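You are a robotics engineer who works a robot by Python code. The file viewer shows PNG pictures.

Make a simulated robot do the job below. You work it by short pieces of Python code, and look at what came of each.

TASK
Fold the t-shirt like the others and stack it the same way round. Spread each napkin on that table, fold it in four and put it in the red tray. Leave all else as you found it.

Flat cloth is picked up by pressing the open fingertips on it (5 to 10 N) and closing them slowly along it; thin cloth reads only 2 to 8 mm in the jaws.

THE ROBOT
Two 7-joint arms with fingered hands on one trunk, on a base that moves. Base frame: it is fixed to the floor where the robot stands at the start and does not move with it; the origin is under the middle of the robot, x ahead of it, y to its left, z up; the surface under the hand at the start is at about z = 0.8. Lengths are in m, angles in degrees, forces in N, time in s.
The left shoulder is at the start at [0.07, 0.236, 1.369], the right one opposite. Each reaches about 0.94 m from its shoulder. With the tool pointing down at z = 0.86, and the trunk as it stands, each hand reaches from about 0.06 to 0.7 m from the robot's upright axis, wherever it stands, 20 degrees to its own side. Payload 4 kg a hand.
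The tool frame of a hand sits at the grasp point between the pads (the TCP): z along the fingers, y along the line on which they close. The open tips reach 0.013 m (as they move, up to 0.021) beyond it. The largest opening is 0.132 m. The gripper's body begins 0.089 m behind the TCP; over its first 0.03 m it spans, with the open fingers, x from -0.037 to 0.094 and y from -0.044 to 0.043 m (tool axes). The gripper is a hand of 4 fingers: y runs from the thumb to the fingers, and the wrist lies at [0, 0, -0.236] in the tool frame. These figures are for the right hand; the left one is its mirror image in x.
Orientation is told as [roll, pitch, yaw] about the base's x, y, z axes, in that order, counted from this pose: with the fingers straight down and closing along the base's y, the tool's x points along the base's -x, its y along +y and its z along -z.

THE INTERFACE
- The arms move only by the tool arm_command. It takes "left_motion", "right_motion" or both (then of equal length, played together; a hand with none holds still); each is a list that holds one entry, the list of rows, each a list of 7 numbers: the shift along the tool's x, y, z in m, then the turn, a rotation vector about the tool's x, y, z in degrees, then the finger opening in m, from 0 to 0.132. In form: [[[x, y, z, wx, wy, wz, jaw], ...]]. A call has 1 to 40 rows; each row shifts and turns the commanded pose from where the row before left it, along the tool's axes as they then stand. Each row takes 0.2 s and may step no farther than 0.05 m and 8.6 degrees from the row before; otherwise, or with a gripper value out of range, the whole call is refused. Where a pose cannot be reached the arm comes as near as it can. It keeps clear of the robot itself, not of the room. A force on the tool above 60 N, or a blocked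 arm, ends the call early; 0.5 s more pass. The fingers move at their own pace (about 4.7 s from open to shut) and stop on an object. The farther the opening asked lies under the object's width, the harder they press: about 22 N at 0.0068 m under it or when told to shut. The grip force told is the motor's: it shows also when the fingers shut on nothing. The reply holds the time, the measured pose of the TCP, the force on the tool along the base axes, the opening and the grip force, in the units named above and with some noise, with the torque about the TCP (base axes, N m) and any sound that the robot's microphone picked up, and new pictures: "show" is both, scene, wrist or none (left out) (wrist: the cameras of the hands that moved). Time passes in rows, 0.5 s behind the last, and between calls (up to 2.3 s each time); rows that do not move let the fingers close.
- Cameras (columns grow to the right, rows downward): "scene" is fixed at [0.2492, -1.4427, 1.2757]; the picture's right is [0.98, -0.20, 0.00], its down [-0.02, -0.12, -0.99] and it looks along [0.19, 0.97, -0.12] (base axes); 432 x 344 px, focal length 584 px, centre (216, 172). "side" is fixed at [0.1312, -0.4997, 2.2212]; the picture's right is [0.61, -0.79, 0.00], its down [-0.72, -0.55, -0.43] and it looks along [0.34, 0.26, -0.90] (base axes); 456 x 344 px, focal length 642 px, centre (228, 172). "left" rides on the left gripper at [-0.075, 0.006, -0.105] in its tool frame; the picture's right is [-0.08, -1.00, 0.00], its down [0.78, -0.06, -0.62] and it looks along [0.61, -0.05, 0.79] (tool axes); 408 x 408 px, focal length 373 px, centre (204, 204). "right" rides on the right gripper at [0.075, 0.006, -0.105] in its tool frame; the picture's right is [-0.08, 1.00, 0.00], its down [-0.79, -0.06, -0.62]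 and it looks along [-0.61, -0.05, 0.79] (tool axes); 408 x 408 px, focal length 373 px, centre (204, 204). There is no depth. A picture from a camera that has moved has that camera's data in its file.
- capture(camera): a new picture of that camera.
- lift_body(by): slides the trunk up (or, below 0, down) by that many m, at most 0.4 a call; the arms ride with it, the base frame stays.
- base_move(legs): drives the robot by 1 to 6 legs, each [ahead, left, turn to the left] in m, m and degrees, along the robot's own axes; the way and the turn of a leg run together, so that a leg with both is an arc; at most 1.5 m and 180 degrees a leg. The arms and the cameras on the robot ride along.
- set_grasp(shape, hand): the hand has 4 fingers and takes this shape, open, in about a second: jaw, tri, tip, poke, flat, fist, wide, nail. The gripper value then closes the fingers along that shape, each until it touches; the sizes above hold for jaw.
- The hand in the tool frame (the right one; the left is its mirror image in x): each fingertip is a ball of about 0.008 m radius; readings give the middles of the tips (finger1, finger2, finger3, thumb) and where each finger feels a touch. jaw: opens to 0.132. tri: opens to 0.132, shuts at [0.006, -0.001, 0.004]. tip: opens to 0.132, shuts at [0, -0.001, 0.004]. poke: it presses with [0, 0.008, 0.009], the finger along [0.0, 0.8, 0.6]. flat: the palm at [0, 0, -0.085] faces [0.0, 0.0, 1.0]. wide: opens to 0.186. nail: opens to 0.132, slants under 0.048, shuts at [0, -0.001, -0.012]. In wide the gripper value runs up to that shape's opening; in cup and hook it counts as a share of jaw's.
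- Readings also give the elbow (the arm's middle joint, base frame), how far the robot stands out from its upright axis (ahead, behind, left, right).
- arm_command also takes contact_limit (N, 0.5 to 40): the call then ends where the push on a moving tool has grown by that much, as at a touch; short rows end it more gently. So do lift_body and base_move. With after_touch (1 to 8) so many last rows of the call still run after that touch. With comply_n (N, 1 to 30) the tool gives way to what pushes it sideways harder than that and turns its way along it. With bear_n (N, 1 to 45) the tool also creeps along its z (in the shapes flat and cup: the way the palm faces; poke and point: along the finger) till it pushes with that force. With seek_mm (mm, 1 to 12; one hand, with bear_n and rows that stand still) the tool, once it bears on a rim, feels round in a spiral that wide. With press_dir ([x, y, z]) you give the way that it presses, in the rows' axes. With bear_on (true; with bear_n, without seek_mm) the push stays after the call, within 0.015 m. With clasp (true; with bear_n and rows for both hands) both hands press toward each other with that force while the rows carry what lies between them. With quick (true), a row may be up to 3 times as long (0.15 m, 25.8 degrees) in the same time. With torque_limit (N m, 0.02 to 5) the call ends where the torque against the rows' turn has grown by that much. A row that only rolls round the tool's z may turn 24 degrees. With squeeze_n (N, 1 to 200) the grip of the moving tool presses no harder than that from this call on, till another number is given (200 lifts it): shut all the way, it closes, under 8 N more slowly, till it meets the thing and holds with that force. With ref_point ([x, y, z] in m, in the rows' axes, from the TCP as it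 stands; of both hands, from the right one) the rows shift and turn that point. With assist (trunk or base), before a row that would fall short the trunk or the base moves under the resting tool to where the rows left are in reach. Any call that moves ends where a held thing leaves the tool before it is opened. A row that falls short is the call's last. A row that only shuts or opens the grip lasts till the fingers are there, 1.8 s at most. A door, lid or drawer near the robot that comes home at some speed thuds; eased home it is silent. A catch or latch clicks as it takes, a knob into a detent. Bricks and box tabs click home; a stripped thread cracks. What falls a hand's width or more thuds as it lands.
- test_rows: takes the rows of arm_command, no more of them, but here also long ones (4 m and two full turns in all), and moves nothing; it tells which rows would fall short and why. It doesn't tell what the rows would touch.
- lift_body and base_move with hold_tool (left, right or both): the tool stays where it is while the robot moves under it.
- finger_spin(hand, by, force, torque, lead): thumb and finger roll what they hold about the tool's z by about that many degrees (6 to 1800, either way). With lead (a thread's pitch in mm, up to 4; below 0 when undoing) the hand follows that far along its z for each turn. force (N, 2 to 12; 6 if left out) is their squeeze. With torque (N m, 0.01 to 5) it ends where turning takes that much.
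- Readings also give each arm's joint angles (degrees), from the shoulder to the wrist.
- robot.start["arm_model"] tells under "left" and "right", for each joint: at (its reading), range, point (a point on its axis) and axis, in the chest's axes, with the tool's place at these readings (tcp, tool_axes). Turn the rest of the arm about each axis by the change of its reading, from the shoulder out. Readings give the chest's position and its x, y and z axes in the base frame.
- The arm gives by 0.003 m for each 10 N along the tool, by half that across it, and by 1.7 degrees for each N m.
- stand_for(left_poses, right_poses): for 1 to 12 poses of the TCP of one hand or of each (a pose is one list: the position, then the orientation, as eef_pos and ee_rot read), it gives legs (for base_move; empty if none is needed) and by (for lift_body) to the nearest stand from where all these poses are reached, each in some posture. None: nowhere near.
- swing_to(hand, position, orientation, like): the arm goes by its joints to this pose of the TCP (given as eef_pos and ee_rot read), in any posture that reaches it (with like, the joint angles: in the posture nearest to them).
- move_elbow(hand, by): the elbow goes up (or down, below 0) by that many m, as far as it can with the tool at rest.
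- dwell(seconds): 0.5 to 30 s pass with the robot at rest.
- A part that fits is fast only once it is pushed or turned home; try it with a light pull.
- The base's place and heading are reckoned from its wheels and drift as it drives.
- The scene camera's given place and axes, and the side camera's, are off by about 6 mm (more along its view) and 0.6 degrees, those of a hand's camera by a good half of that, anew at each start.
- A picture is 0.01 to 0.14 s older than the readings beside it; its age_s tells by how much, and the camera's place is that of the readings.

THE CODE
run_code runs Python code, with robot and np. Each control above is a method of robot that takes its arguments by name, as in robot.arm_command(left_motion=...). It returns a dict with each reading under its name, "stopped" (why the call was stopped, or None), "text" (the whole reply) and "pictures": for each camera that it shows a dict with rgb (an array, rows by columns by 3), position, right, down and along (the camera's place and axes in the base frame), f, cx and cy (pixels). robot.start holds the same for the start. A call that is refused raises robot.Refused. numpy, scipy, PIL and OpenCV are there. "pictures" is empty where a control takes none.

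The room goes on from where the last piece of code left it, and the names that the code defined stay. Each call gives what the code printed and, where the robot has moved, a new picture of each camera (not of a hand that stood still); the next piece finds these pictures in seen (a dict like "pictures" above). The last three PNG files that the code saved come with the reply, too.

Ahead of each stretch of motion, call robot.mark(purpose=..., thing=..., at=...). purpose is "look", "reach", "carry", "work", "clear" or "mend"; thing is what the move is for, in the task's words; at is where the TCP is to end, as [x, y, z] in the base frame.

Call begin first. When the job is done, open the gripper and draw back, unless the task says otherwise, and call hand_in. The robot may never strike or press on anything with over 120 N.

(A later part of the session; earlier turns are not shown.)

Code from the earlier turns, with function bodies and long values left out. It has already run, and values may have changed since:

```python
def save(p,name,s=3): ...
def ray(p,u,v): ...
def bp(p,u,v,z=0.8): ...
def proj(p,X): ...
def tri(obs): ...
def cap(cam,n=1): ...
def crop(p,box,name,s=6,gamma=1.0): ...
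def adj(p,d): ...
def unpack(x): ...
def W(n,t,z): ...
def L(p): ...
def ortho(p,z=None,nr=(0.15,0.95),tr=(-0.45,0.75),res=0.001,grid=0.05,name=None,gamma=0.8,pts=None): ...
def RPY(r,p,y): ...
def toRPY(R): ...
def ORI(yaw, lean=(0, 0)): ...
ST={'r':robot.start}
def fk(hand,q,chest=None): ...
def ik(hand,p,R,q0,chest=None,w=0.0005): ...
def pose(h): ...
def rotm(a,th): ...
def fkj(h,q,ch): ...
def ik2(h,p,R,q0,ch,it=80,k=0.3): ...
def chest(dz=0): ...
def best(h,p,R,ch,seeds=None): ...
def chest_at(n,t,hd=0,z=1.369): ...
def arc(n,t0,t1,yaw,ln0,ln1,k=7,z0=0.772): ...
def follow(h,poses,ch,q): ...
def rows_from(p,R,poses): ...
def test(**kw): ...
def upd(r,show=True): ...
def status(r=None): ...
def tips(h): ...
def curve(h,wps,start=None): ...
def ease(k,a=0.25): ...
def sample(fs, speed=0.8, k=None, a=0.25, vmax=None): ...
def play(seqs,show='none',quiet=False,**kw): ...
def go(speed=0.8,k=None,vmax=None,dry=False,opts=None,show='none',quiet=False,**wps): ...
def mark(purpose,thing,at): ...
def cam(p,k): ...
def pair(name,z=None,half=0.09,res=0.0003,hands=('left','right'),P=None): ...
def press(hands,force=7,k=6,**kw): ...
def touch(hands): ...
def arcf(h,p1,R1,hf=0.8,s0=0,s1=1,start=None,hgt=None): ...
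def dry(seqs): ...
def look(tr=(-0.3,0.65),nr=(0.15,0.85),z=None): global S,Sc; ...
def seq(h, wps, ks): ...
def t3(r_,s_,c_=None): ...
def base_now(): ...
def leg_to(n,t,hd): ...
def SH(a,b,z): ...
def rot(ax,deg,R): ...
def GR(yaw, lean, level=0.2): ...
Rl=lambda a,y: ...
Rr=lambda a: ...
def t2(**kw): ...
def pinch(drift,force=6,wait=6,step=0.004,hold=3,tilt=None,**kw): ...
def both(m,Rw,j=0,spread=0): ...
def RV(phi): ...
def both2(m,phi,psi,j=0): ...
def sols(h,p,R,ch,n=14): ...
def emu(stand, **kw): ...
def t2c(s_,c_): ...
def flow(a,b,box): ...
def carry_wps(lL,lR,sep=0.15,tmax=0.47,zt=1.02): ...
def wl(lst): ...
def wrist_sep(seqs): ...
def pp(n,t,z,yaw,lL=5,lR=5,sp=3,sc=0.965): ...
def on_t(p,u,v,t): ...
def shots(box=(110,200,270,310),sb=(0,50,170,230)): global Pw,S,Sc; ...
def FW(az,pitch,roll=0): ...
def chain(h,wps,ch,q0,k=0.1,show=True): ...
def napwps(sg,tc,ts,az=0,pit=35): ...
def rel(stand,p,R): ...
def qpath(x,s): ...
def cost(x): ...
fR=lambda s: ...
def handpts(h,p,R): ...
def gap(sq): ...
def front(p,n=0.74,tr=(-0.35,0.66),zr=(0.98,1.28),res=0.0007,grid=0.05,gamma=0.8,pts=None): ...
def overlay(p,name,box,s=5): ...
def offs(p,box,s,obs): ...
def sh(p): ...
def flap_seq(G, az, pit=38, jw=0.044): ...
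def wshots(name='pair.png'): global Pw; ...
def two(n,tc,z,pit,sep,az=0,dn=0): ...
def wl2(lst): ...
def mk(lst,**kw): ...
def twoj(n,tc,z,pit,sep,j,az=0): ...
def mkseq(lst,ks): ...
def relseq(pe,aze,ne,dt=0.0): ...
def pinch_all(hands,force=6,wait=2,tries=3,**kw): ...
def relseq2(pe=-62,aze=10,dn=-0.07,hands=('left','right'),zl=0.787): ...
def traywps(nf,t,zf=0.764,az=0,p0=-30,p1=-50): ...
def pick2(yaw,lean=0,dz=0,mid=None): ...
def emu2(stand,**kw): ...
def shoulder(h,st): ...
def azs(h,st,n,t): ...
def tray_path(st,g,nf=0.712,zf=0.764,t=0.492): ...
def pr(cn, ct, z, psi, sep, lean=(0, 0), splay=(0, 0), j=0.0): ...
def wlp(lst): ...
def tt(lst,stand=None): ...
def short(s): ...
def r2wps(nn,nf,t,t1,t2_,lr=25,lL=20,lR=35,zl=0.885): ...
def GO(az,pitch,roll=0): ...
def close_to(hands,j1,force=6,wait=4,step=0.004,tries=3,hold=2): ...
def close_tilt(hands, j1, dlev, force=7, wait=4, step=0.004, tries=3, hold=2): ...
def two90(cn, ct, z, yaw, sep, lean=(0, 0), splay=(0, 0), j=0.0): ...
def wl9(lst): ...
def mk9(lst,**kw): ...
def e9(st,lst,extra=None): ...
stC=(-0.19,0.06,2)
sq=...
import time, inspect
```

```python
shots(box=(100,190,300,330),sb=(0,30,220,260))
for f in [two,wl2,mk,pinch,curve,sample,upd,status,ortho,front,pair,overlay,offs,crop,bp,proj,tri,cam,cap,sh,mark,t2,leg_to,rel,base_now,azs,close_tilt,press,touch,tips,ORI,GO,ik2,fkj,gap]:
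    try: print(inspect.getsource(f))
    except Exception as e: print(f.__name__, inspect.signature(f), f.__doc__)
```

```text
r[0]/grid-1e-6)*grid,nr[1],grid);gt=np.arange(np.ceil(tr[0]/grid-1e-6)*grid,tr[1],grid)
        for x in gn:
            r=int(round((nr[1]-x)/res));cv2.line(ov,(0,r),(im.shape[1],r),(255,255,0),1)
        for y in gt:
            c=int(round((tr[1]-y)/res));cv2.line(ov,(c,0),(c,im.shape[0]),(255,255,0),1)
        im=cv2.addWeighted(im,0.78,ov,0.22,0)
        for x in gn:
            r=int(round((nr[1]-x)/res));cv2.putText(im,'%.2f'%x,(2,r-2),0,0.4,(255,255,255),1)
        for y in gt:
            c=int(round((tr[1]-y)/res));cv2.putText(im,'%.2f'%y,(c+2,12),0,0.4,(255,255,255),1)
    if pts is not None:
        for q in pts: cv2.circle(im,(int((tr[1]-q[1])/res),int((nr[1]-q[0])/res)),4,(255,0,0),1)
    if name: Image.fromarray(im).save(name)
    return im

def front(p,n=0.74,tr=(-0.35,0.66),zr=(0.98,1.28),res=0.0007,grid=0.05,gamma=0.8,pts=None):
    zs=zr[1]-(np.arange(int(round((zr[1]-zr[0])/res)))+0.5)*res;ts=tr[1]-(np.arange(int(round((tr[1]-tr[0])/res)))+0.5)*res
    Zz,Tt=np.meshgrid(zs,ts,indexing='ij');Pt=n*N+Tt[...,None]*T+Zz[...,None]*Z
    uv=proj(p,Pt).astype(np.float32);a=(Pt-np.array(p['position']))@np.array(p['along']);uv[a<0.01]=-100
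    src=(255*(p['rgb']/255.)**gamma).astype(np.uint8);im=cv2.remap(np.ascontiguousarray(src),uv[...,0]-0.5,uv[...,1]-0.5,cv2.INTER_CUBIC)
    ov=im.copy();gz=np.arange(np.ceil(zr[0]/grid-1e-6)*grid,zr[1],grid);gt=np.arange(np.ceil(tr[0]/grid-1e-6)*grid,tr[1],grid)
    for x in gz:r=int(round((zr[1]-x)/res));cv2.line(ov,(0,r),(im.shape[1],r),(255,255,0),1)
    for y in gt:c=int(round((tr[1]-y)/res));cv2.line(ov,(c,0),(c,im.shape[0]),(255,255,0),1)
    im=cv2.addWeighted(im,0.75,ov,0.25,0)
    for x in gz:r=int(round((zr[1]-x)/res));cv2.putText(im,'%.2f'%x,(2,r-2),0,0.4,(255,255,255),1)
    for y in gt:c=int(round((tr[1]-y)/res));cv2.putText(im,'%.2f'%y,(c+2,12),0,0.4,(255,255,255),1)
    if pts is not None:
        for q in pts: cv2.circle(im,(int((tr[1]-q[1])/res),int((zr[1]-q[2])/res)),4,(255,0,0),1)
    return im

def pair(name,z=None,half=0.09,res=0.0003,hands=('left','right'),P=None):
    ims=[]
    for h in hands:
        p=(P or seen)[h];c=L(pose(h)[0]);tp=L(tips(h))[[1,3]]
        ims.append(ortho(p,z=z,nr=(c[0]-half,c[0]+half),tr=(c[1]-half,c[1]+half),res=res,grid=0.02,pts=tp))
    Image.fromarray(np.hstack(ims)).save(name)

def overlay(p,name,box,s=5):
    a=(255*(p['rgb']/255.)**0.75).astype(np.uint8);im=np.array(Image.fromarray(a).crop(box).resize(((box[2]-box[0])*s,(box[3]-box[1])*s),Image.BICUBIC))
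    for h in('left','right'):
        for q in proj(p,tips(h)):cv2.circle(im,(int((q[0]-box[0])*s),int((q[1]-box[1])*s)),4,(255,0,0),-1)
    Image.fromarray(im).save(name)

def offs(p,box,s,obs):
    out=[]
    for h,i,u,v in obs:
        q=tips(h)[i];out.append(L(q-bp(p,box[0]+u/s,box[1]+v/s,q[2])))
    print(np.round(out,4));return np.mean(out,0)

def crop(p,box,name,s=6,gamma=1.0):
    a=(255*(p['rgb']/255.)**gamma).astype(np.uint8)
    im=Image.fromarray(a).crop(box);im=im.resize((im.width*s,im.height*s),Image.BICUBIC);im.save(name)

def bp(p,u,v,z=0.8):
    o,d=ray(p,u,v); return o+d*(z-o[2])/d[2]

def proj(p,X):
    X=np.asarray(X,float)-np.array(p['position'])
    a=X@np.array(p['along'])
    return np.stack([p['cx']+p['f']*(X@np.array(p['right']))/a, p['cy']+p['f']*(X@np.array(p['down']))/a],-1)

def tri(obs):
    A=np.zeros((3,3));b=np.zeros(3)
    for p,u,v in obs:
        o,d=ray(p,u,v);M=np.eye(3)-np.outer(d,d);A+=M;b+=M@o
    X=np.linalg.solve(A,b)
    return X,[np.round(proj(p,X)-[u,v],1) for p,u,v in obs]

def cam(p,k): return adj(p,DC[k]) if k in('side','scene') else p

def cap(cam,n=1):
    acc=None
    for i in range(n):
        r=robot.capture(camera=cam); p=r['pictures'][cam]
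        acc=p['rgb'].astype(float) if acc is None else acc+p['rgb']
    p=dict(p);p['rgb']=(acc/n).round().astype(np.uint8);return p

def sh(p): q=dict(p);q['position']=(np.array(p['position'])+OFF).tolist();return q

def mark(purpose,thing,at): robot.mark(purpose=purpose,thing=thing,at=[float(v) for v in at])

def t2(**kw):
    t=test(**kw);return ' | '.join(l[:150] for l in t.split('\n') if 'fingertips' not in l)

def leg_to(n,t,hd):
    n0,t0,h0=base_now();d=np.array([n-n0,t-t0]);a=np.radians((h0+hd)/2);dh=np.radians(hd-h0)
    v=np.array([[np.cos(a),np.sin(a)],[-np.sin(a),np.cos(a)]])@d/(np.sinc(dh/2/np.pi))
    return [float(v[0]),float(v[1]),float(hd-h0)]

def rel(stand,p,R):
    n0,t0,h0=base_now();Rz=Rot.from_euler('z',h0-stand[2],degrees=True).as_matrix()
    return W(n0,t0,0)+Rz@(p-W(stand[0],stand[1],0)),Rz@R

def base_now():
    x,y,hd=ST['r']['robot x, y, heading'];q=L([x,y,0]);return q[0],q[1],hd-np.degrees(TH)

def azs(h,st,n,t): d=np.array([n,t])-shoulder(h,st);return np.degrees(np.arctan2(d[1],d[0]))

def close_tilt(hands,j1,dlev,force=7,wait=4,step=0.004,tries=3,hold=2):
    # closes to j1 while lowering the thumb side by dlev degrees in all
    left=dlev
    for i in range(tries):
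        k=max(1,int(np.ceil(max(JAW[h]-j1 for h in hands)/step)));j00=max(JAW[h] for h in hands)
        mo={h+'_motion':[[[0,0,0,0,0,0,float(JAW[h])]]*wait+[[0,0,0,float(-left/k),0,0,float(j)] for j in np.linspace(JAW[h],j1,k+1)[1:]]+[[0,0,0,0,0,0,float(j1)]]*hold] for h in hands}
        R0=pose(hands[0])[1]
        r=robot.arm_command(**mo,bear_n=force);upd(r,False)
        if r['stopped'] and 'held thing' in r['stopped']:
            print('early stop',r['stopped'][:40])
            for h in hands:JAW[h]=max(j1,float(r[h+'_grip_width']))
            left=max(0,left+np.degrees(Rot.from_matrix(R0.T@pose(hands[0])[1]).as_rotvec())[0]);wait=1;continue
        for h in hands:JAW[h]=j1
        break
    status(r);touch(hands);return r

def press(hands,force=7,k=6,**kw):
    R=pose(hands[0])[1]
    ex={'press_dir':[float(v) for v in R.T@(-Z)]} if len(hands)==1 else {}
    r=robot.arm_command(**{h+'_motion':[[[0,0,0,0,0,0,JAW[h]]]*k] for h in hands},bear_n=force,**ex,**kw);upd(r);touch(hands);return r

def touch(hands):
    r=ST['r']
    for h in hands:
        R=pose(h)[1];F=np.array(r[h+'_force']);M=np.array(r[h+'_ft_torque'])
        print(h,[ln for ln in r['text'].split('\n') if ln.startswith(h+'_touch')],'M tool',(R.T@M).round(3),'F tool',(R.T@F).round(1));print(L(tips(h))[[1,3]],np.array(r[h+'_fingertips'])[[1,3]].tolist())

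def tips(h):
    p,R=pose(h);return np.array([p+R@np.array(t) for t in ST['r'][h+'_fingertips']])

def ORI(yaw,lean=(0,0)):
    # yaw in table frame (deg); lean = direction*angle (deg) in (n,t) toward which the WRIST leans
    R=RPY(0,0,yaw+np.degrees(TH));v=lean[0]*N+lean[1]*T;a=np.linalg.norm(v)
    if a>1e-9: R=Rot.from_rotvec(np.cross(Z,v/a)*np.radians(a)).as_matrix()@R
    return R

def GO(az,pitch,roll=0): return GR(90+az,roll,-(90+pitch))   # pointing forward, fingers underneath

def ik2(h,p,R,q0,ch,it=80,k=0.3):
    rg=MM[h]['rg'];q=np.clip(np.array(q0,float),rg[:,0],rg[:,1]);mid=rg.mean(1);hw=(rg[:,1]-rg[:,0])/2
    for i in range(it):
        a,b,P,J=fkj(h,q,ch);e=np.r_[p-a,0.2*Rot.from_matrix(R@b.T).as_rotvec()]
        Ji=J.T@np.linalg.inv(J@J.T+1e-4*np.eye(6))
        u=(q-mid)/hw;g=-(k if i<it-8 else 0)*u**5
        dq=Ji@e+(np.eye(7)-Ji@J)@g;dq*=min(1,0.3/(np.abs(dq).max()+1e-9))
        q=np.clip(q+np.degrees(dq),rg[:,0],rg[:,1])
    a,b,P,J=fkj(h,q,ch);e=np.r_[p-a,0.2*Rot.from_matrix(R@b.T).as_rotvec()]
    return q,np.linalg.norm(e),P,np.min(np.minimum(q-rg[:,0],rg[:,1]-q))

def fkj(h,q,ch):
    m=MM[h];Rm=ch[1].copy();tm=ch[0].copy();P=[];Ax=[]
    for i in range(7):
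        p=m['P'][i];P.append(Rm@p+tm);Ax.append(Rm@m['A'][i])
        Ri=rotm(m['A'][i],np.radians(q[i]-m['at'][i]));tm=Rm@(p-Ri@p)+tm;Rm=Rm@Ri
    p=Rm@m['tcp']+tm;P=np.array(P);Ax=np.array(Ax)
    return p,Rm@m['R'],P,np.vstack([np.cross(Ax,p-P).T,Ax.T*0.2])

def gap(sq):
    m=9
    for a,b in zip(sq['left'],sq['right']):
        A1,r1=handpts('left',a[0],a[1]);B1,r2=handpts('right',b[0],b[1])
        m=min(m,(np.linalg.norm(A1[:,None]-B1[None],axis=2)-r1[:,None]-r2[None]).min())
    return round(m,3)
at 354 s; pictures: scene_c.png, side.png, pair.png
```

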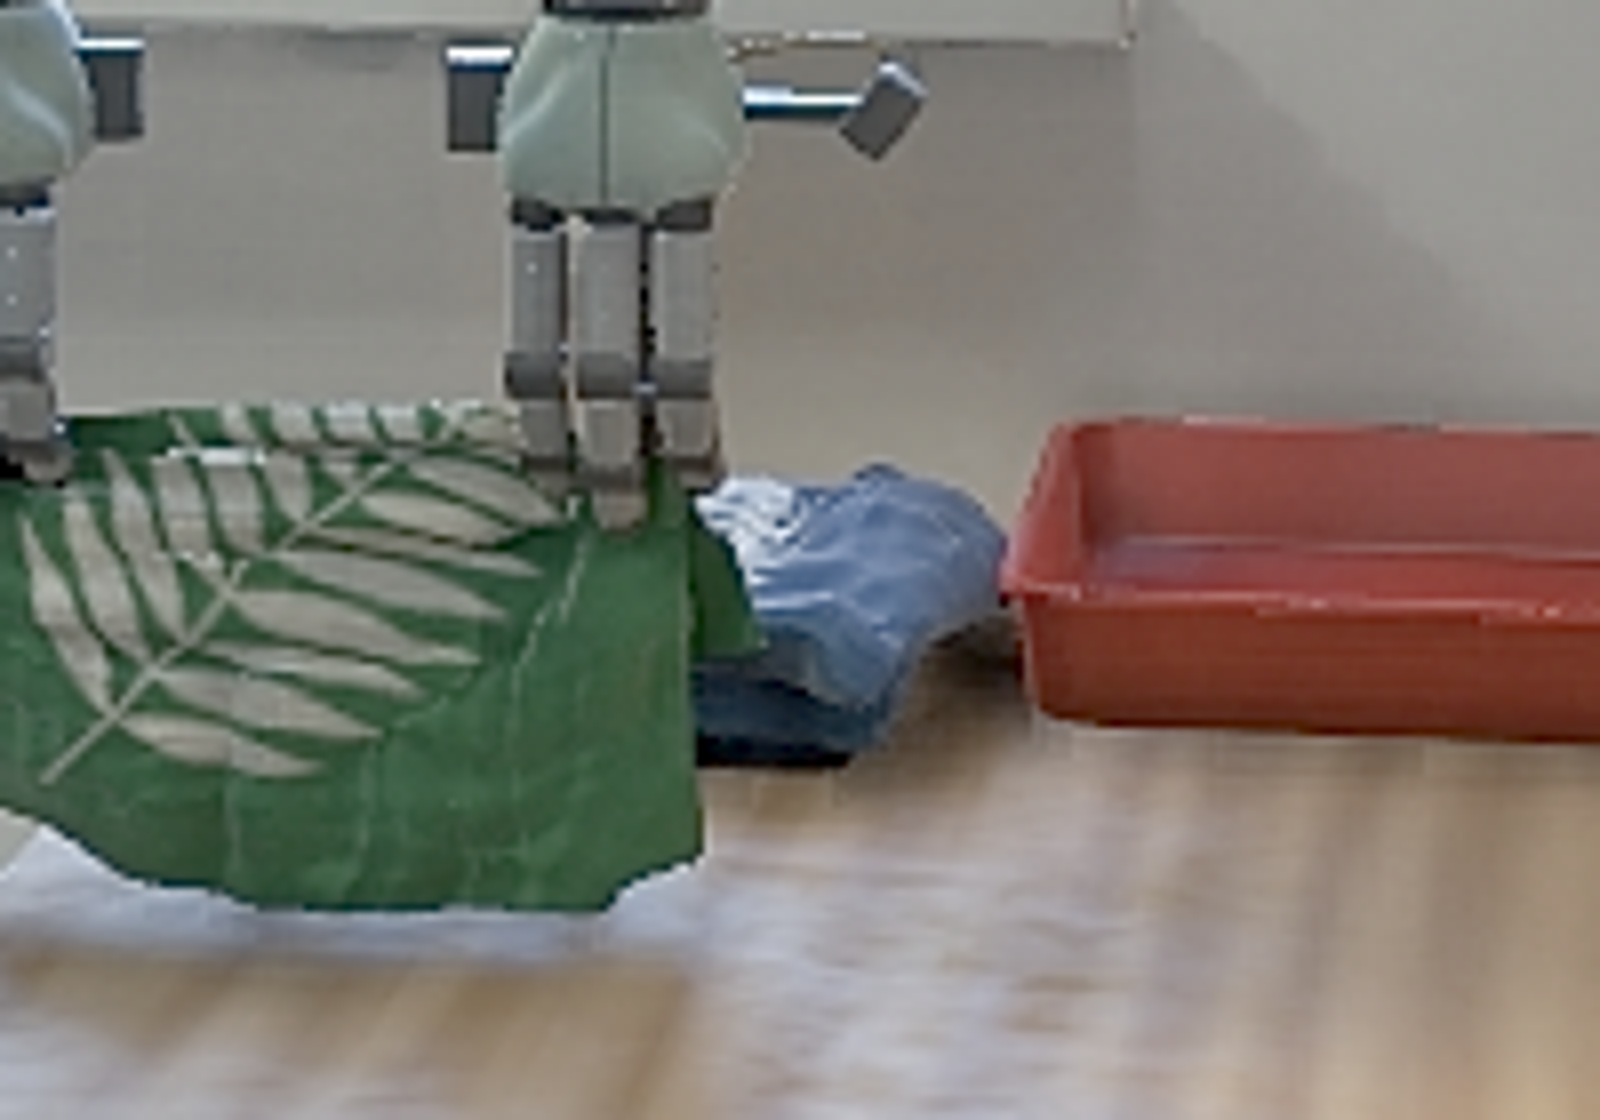

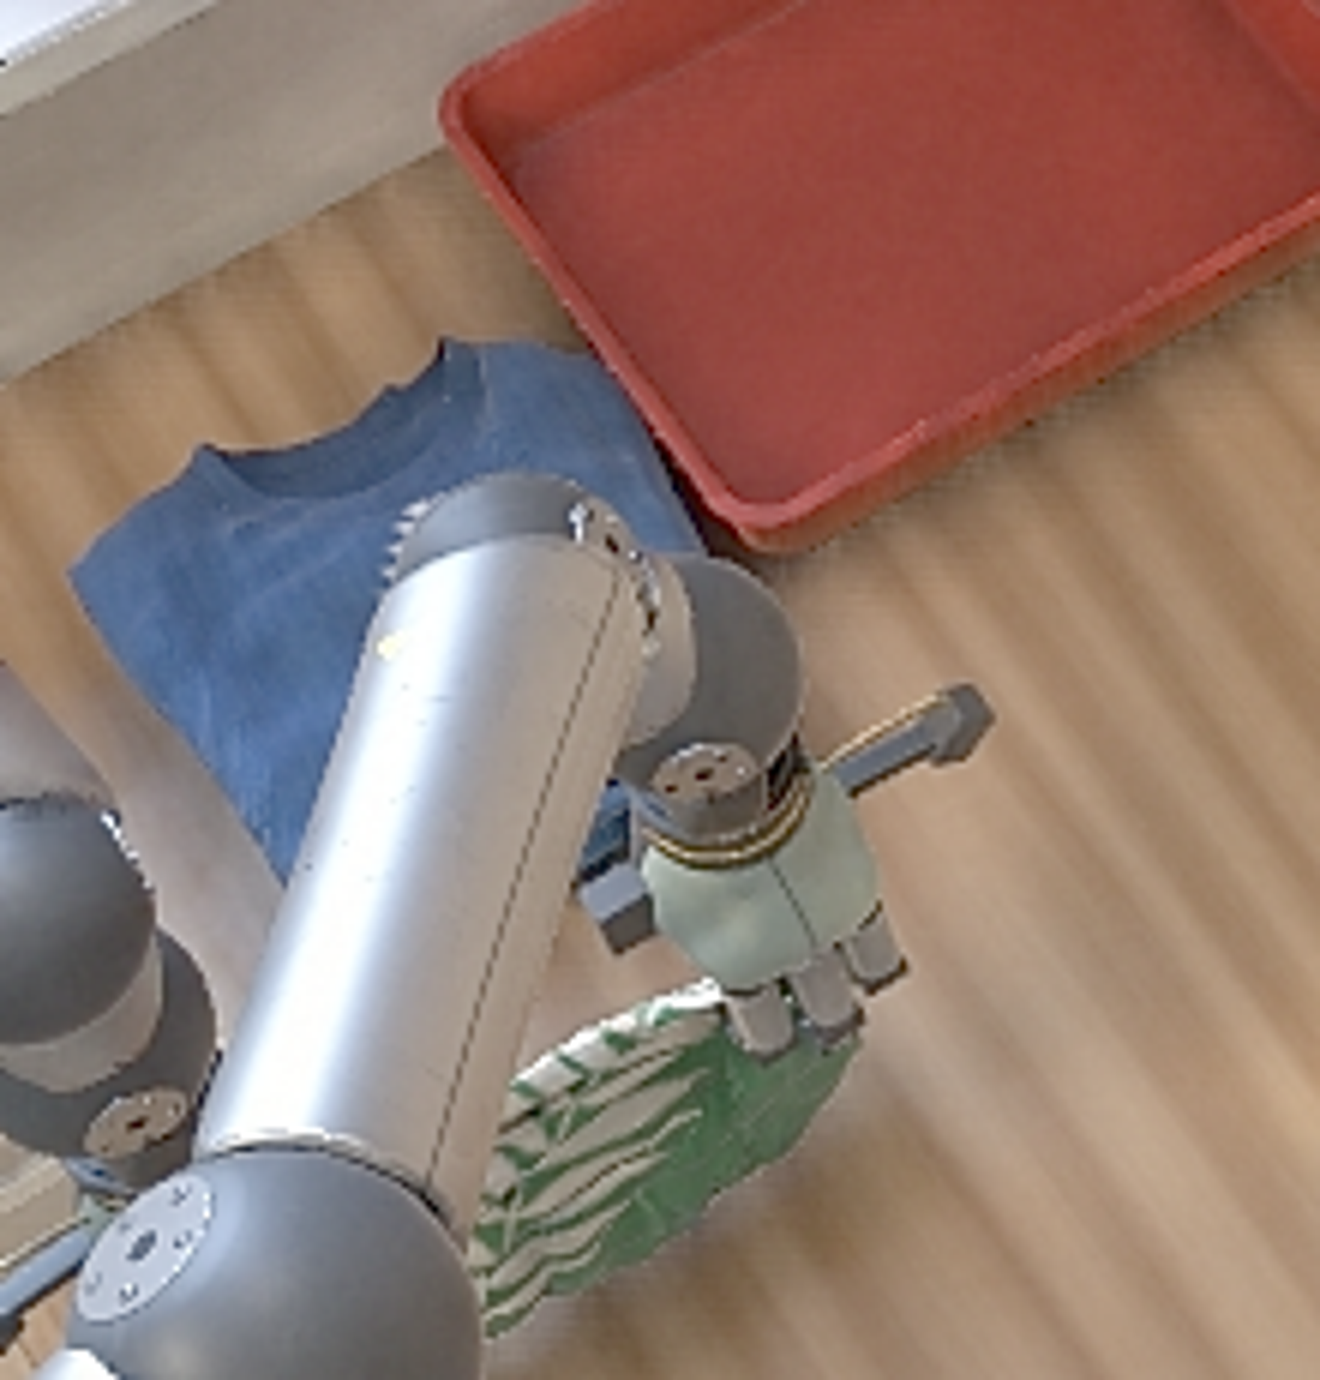

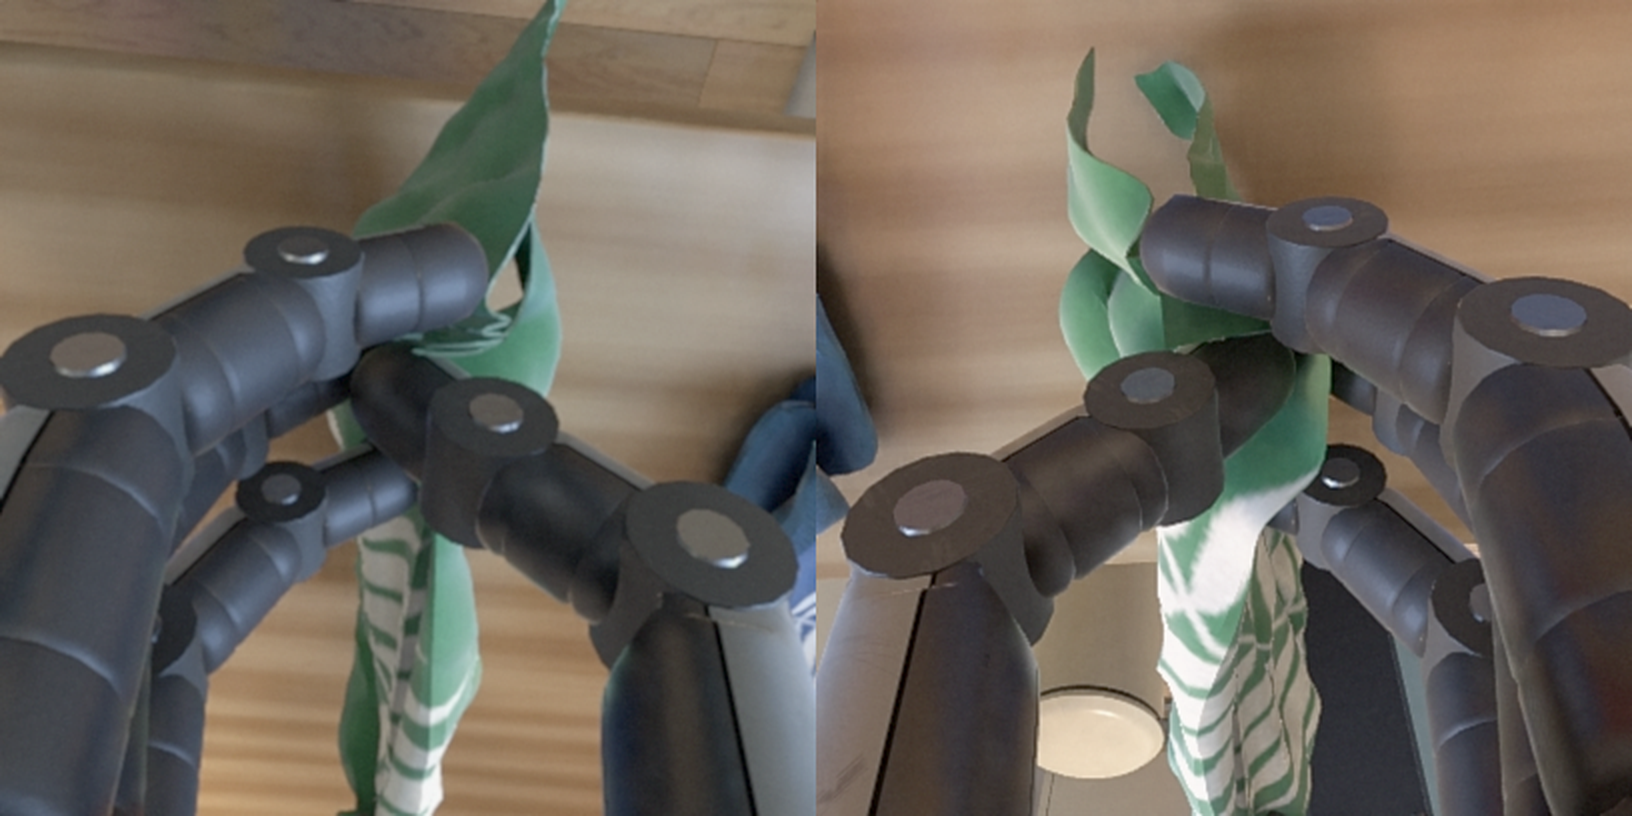

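```python
cn=0.303
lst=[(cn+0.003,0.135,0.885,180,0.208,(-3,-6)),(cn,0.105,0.852,180,0.208,(-11,-20)),(cn,0.04,0.79,180,0.208,(-25,-45))]
sq=mk9(lst,vmax=0.014);dry(sq);print(gap(sq))
print(e9(base_now(),lst+[(cn,-0.03,0.79,180,0.208,(-15,-35)),(cn,-0.035,0.84,180,0.208,(-10,-25))]))
for h in('left','right'):
    p,R,j=sq[h][-1];print(h,L(np.array([p+R@np.array(t) for t in ST['r'][h+'_fingertips']])))
```

```text
15 every row is in reach
left 
0.087
left : row 4 (row 4: the arm would meet the robot's body; short by 0.066 m and 9.0 degrees 
left [[0.1756 0.0437 0.7912]
 [0.1987 0.0314 0.7775]
 [0.2218 0.0394 0.7868]
 [0.1998 0.0396 0.7911]]
right [[0.4301 0.0433 0.7935]
 [0.4076 0.0353 0.7737]
 [0.3834 0.0411 0.7908]
 [0.4065 0.0384 0.7901]]
at 354 s; pictures: scene, side
```

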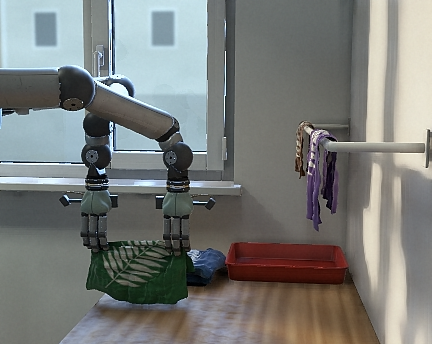

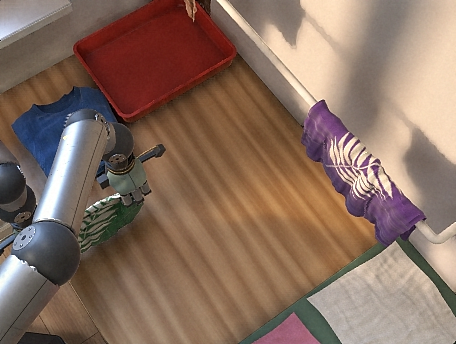

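```python
status()
for cn in (0.303,0.31):
  for dt in (0,0.02):
    lst=[(cn+0.003,0.135+dt,0.885,180,0.208,(-3,-6)),(cn,0.105+dt,0.852,180,0.208,(-11,-20)),(cn,0.04+dt,0.79,180,0.208,(-25,-45))]
    for le in (-25,-15,-8):
        print(cn,dt,le,e9(base_now(),lst+[(cn,-0.015+dt,0.79,180,0.208,(le,-35)),(cn,-0.02+dt,0.84,180,0.208,(le,-25))]))
```

```text
left ntz [0.212  0.1452 0.9105] rpy [0.1, 0.2, 162.8] F [2.6, -0.1, -0.3] w 0.0 gf 22.5 q [95, 21, -110, 117, -72, -4, 91]
right ntz [0.4194 0.146  0.91  ] rpy [0.0, 0.0, 162.9] F [-2.2, 1.2, -0.1] w 0.0 gf 22.3 q [96, -14, -126, 48, -64, 28, -110]
clock 349.1 base [-0.1684, 0.1139, -14.2] chest z 1.2968
0.303 0 -25 left : row 4, 5 (row 4: joint 2, 5 at its end ; short by 0.056 m and 0.0 degrees 
0.303 0 -15 every row is in reach
0.303 0 -8 every row is in reach
0.303 0.02 -25 left : row 4, 5 (row 4: the arm would meet the robot's body; short by 0.039 m and 0.0 degrees 
0.303 0.02 -15 every row is in reach
0.303 0.02 -8 every row is in reach
0.31 0 -25 left : row 4, 5 (row 4: joint 2, 5 at its end ; short by 0.057 m and 0.0 degrees 
0.31 0 -15 every row is in reach
0.31 0 -8 every row is in reach
0.31 0.02 -25 left : row 4, 5 (row 4: the arm would meet the robot's body; short by 0.04 m and 0.0 degrees 
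0.31 0.02 -15 every row is in reach
0.31 0.02 -8 every row is in reach
at 354 s; pictures: scene, side
```

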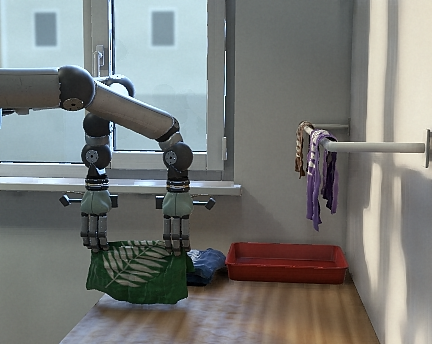

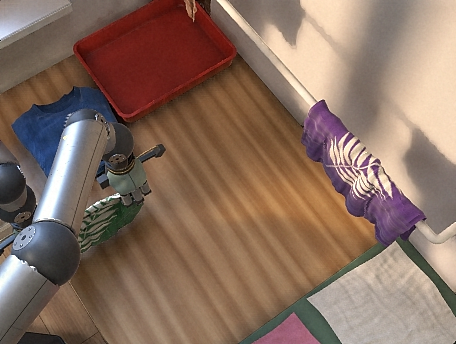

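```python
cn=0.303
lst=[(cn+0.003,0.141,0.888,180,0.208,(-3,-6)),(cn,0.112,0.852,180,0.208,(-11,-20)),(cn,0.045,0.79,180,0.208,(-25,-45))]
sq=mk9(lst,vmax=0.015)
if dry(sq):
    mark('work','green napkin',W(cn,0.045,0.79))
    r=play(sq)
    shots(box=(60,220,260,344),sb=(0,130,200,344))
```

```text
15 every row is in reach
left 
left ntz [0.1981 0.0457 0.7894] rpy [-24.9, -0.4, 162.8] F [0.4, -0.7, -0.1] w 0.0 gf 22.6 q [80, -23, -125, 71, -82, 3, 93]
right ntz [0.4065 0.0448 0.7898] rpy [-45.2, 0.1, 162.6] F [0.4, -0.2, -0.7] w 0.0 gf 22.2 q [72, 28, -114, 68, -20, 28, -127]
clock 357.9 base [-0.1684, 0.1139, -14.2] chest z 1.296
at 358 s; pictures: scene, right, left, side, scene_c.png, side.png, pair.png
```

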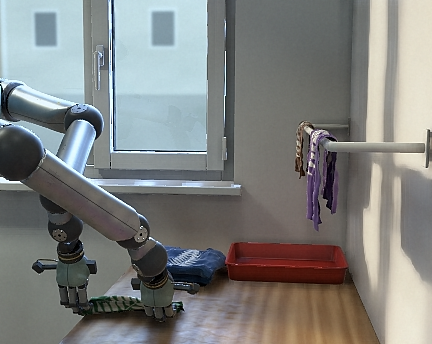

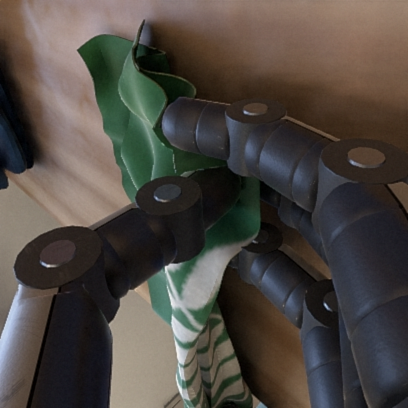

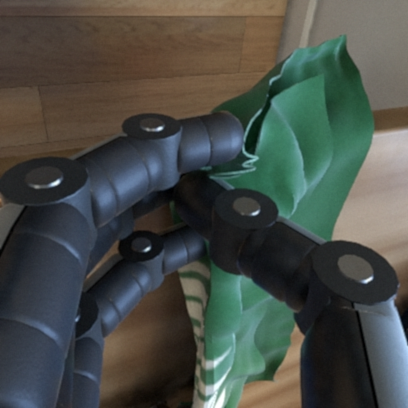

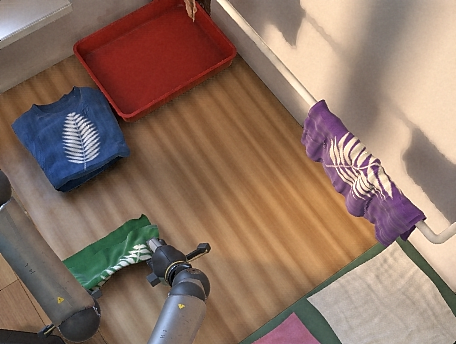

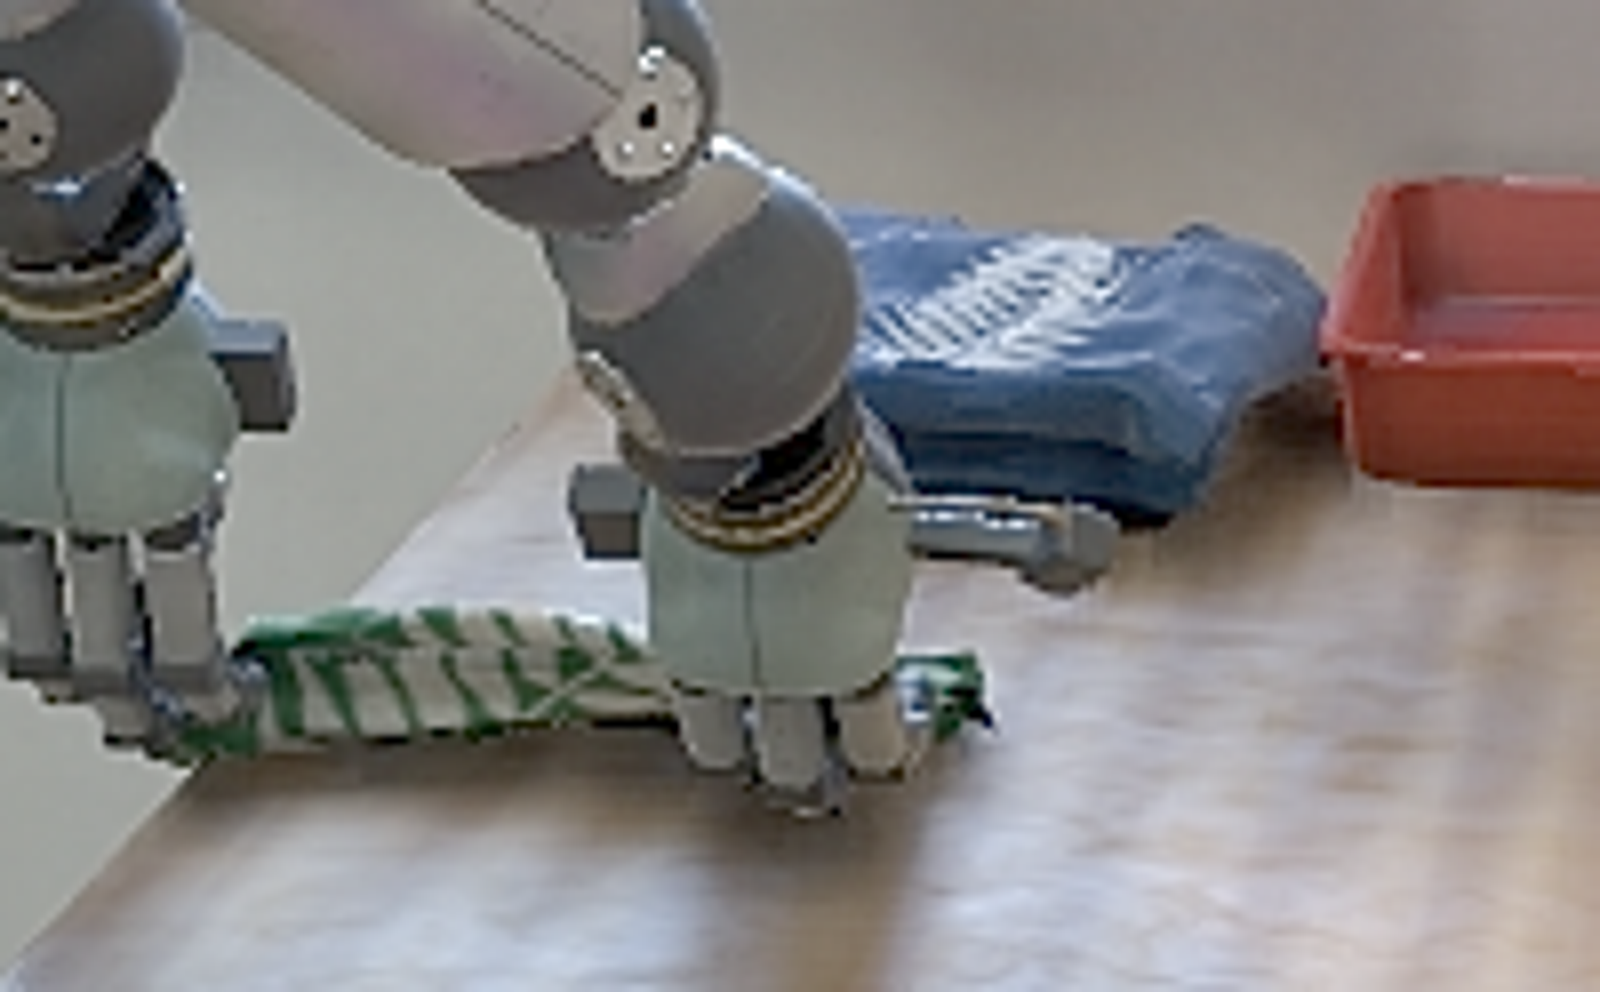

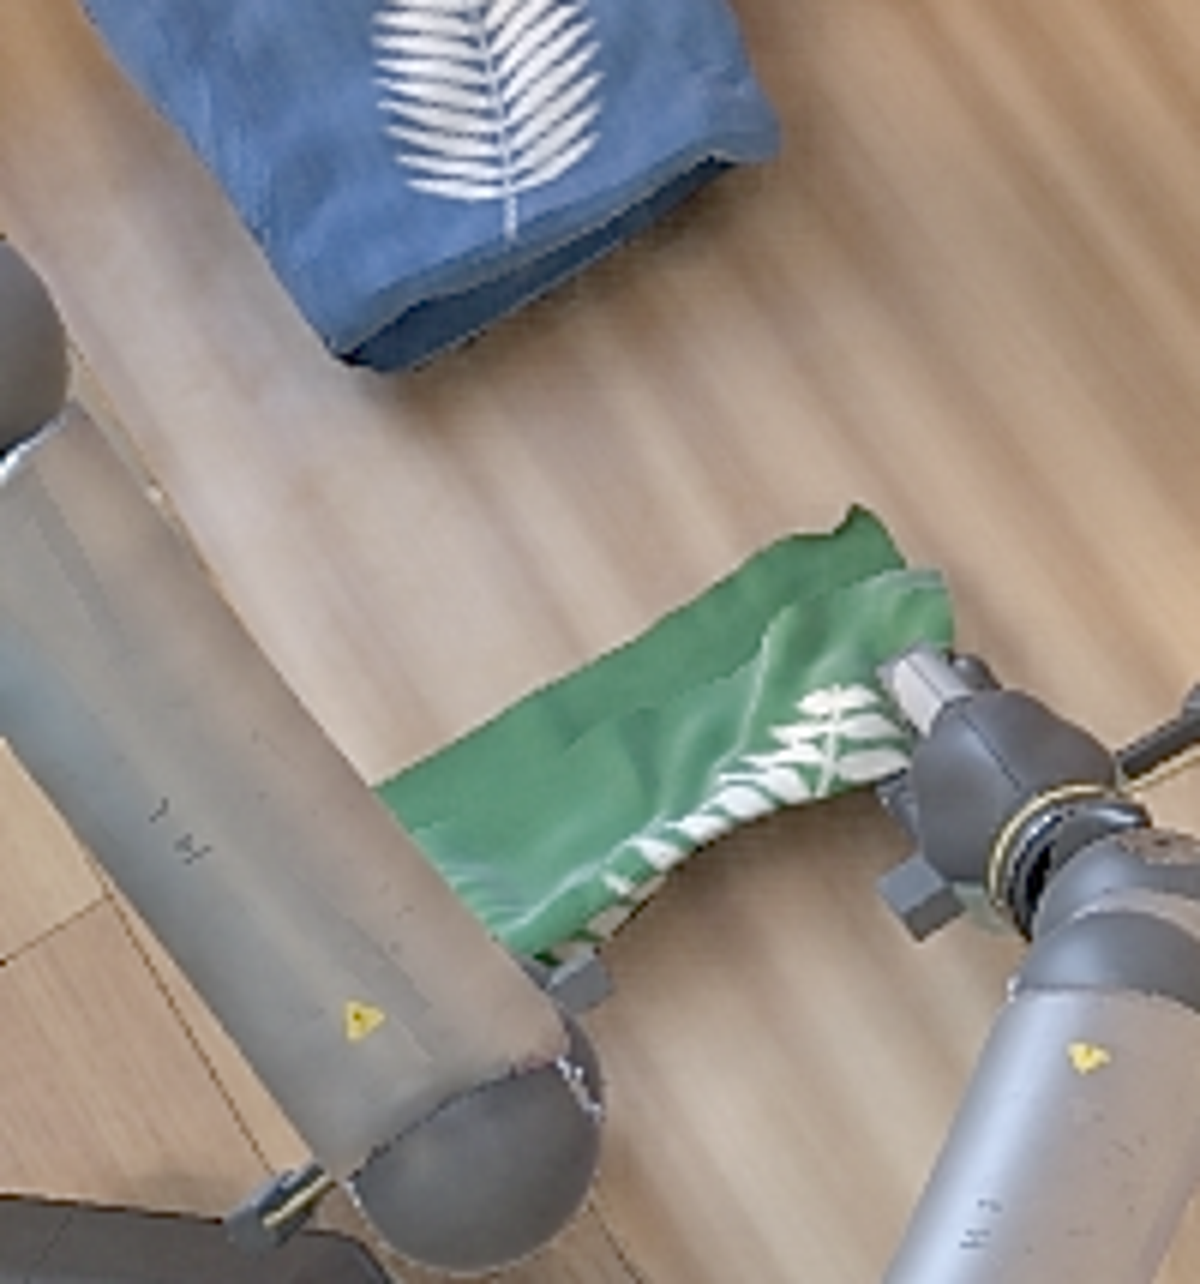

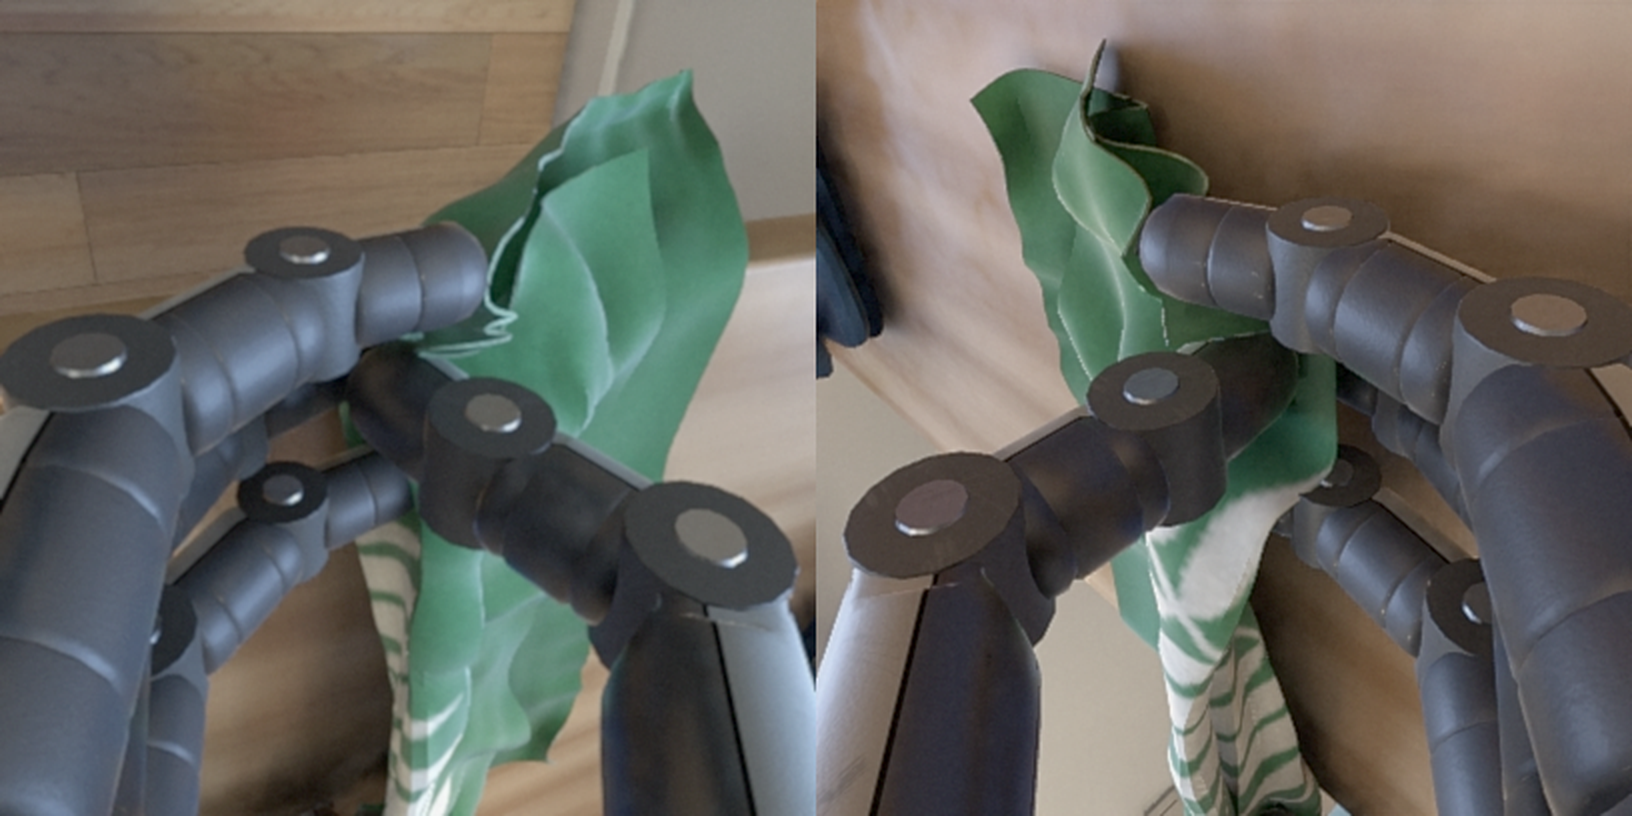

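```python
lst=[(cn,0.040,0.790,180,0.208,(-25,-45),(0,0),0.006),(cn,0.030,0.790,180,0.208,(-23,-42),(0,0),0.028),(cn,-0.015,0.788,180,0.208,(-12,-30),(0,0),0.036),(cn,-0.02,0.81,180,0.212,(-9,-26),(0,0),0.042),(cn,-0.012,0.86,180,0.225,(-6,-20),(0,0),0.05)]
w=wl9(lst);sq={h:seq(h,w[h],[2,4,5,2,3]) for h in w}
if dry(sq):
    mark('clear','green napkin',W(cn,-0.012,0.86))
    r=play(sq)
    look(tr=(-0.1,0.3),nr=(0.1,0.55));wshots()
```

```text
16 every row is in reach
left 
left ntz [ 0.1898 -0.0125  0.8598] rpy [-6.4, 0.3, 162.9] F [0.0, 0.5, -0.4] w 0.0472 gf 0.0 q [89, -12, -112, 91, -74, -1, 100]
right ntz [ 0.4154 -0.0123  0.86  ] rpy [-19.9, -0.1, 163.0] F [0.6, -0.1, 0.1] w 0.0488 gf 0.1 q [91, 26, -121, 78, -43, 17, -120]
clock 361.6 base [-0.1684, 0.1139, -14.2] chest z 1.2989
at 362 s; pictures: scene, right, left, side, o_side.png, scene_c.png, pair.png
```

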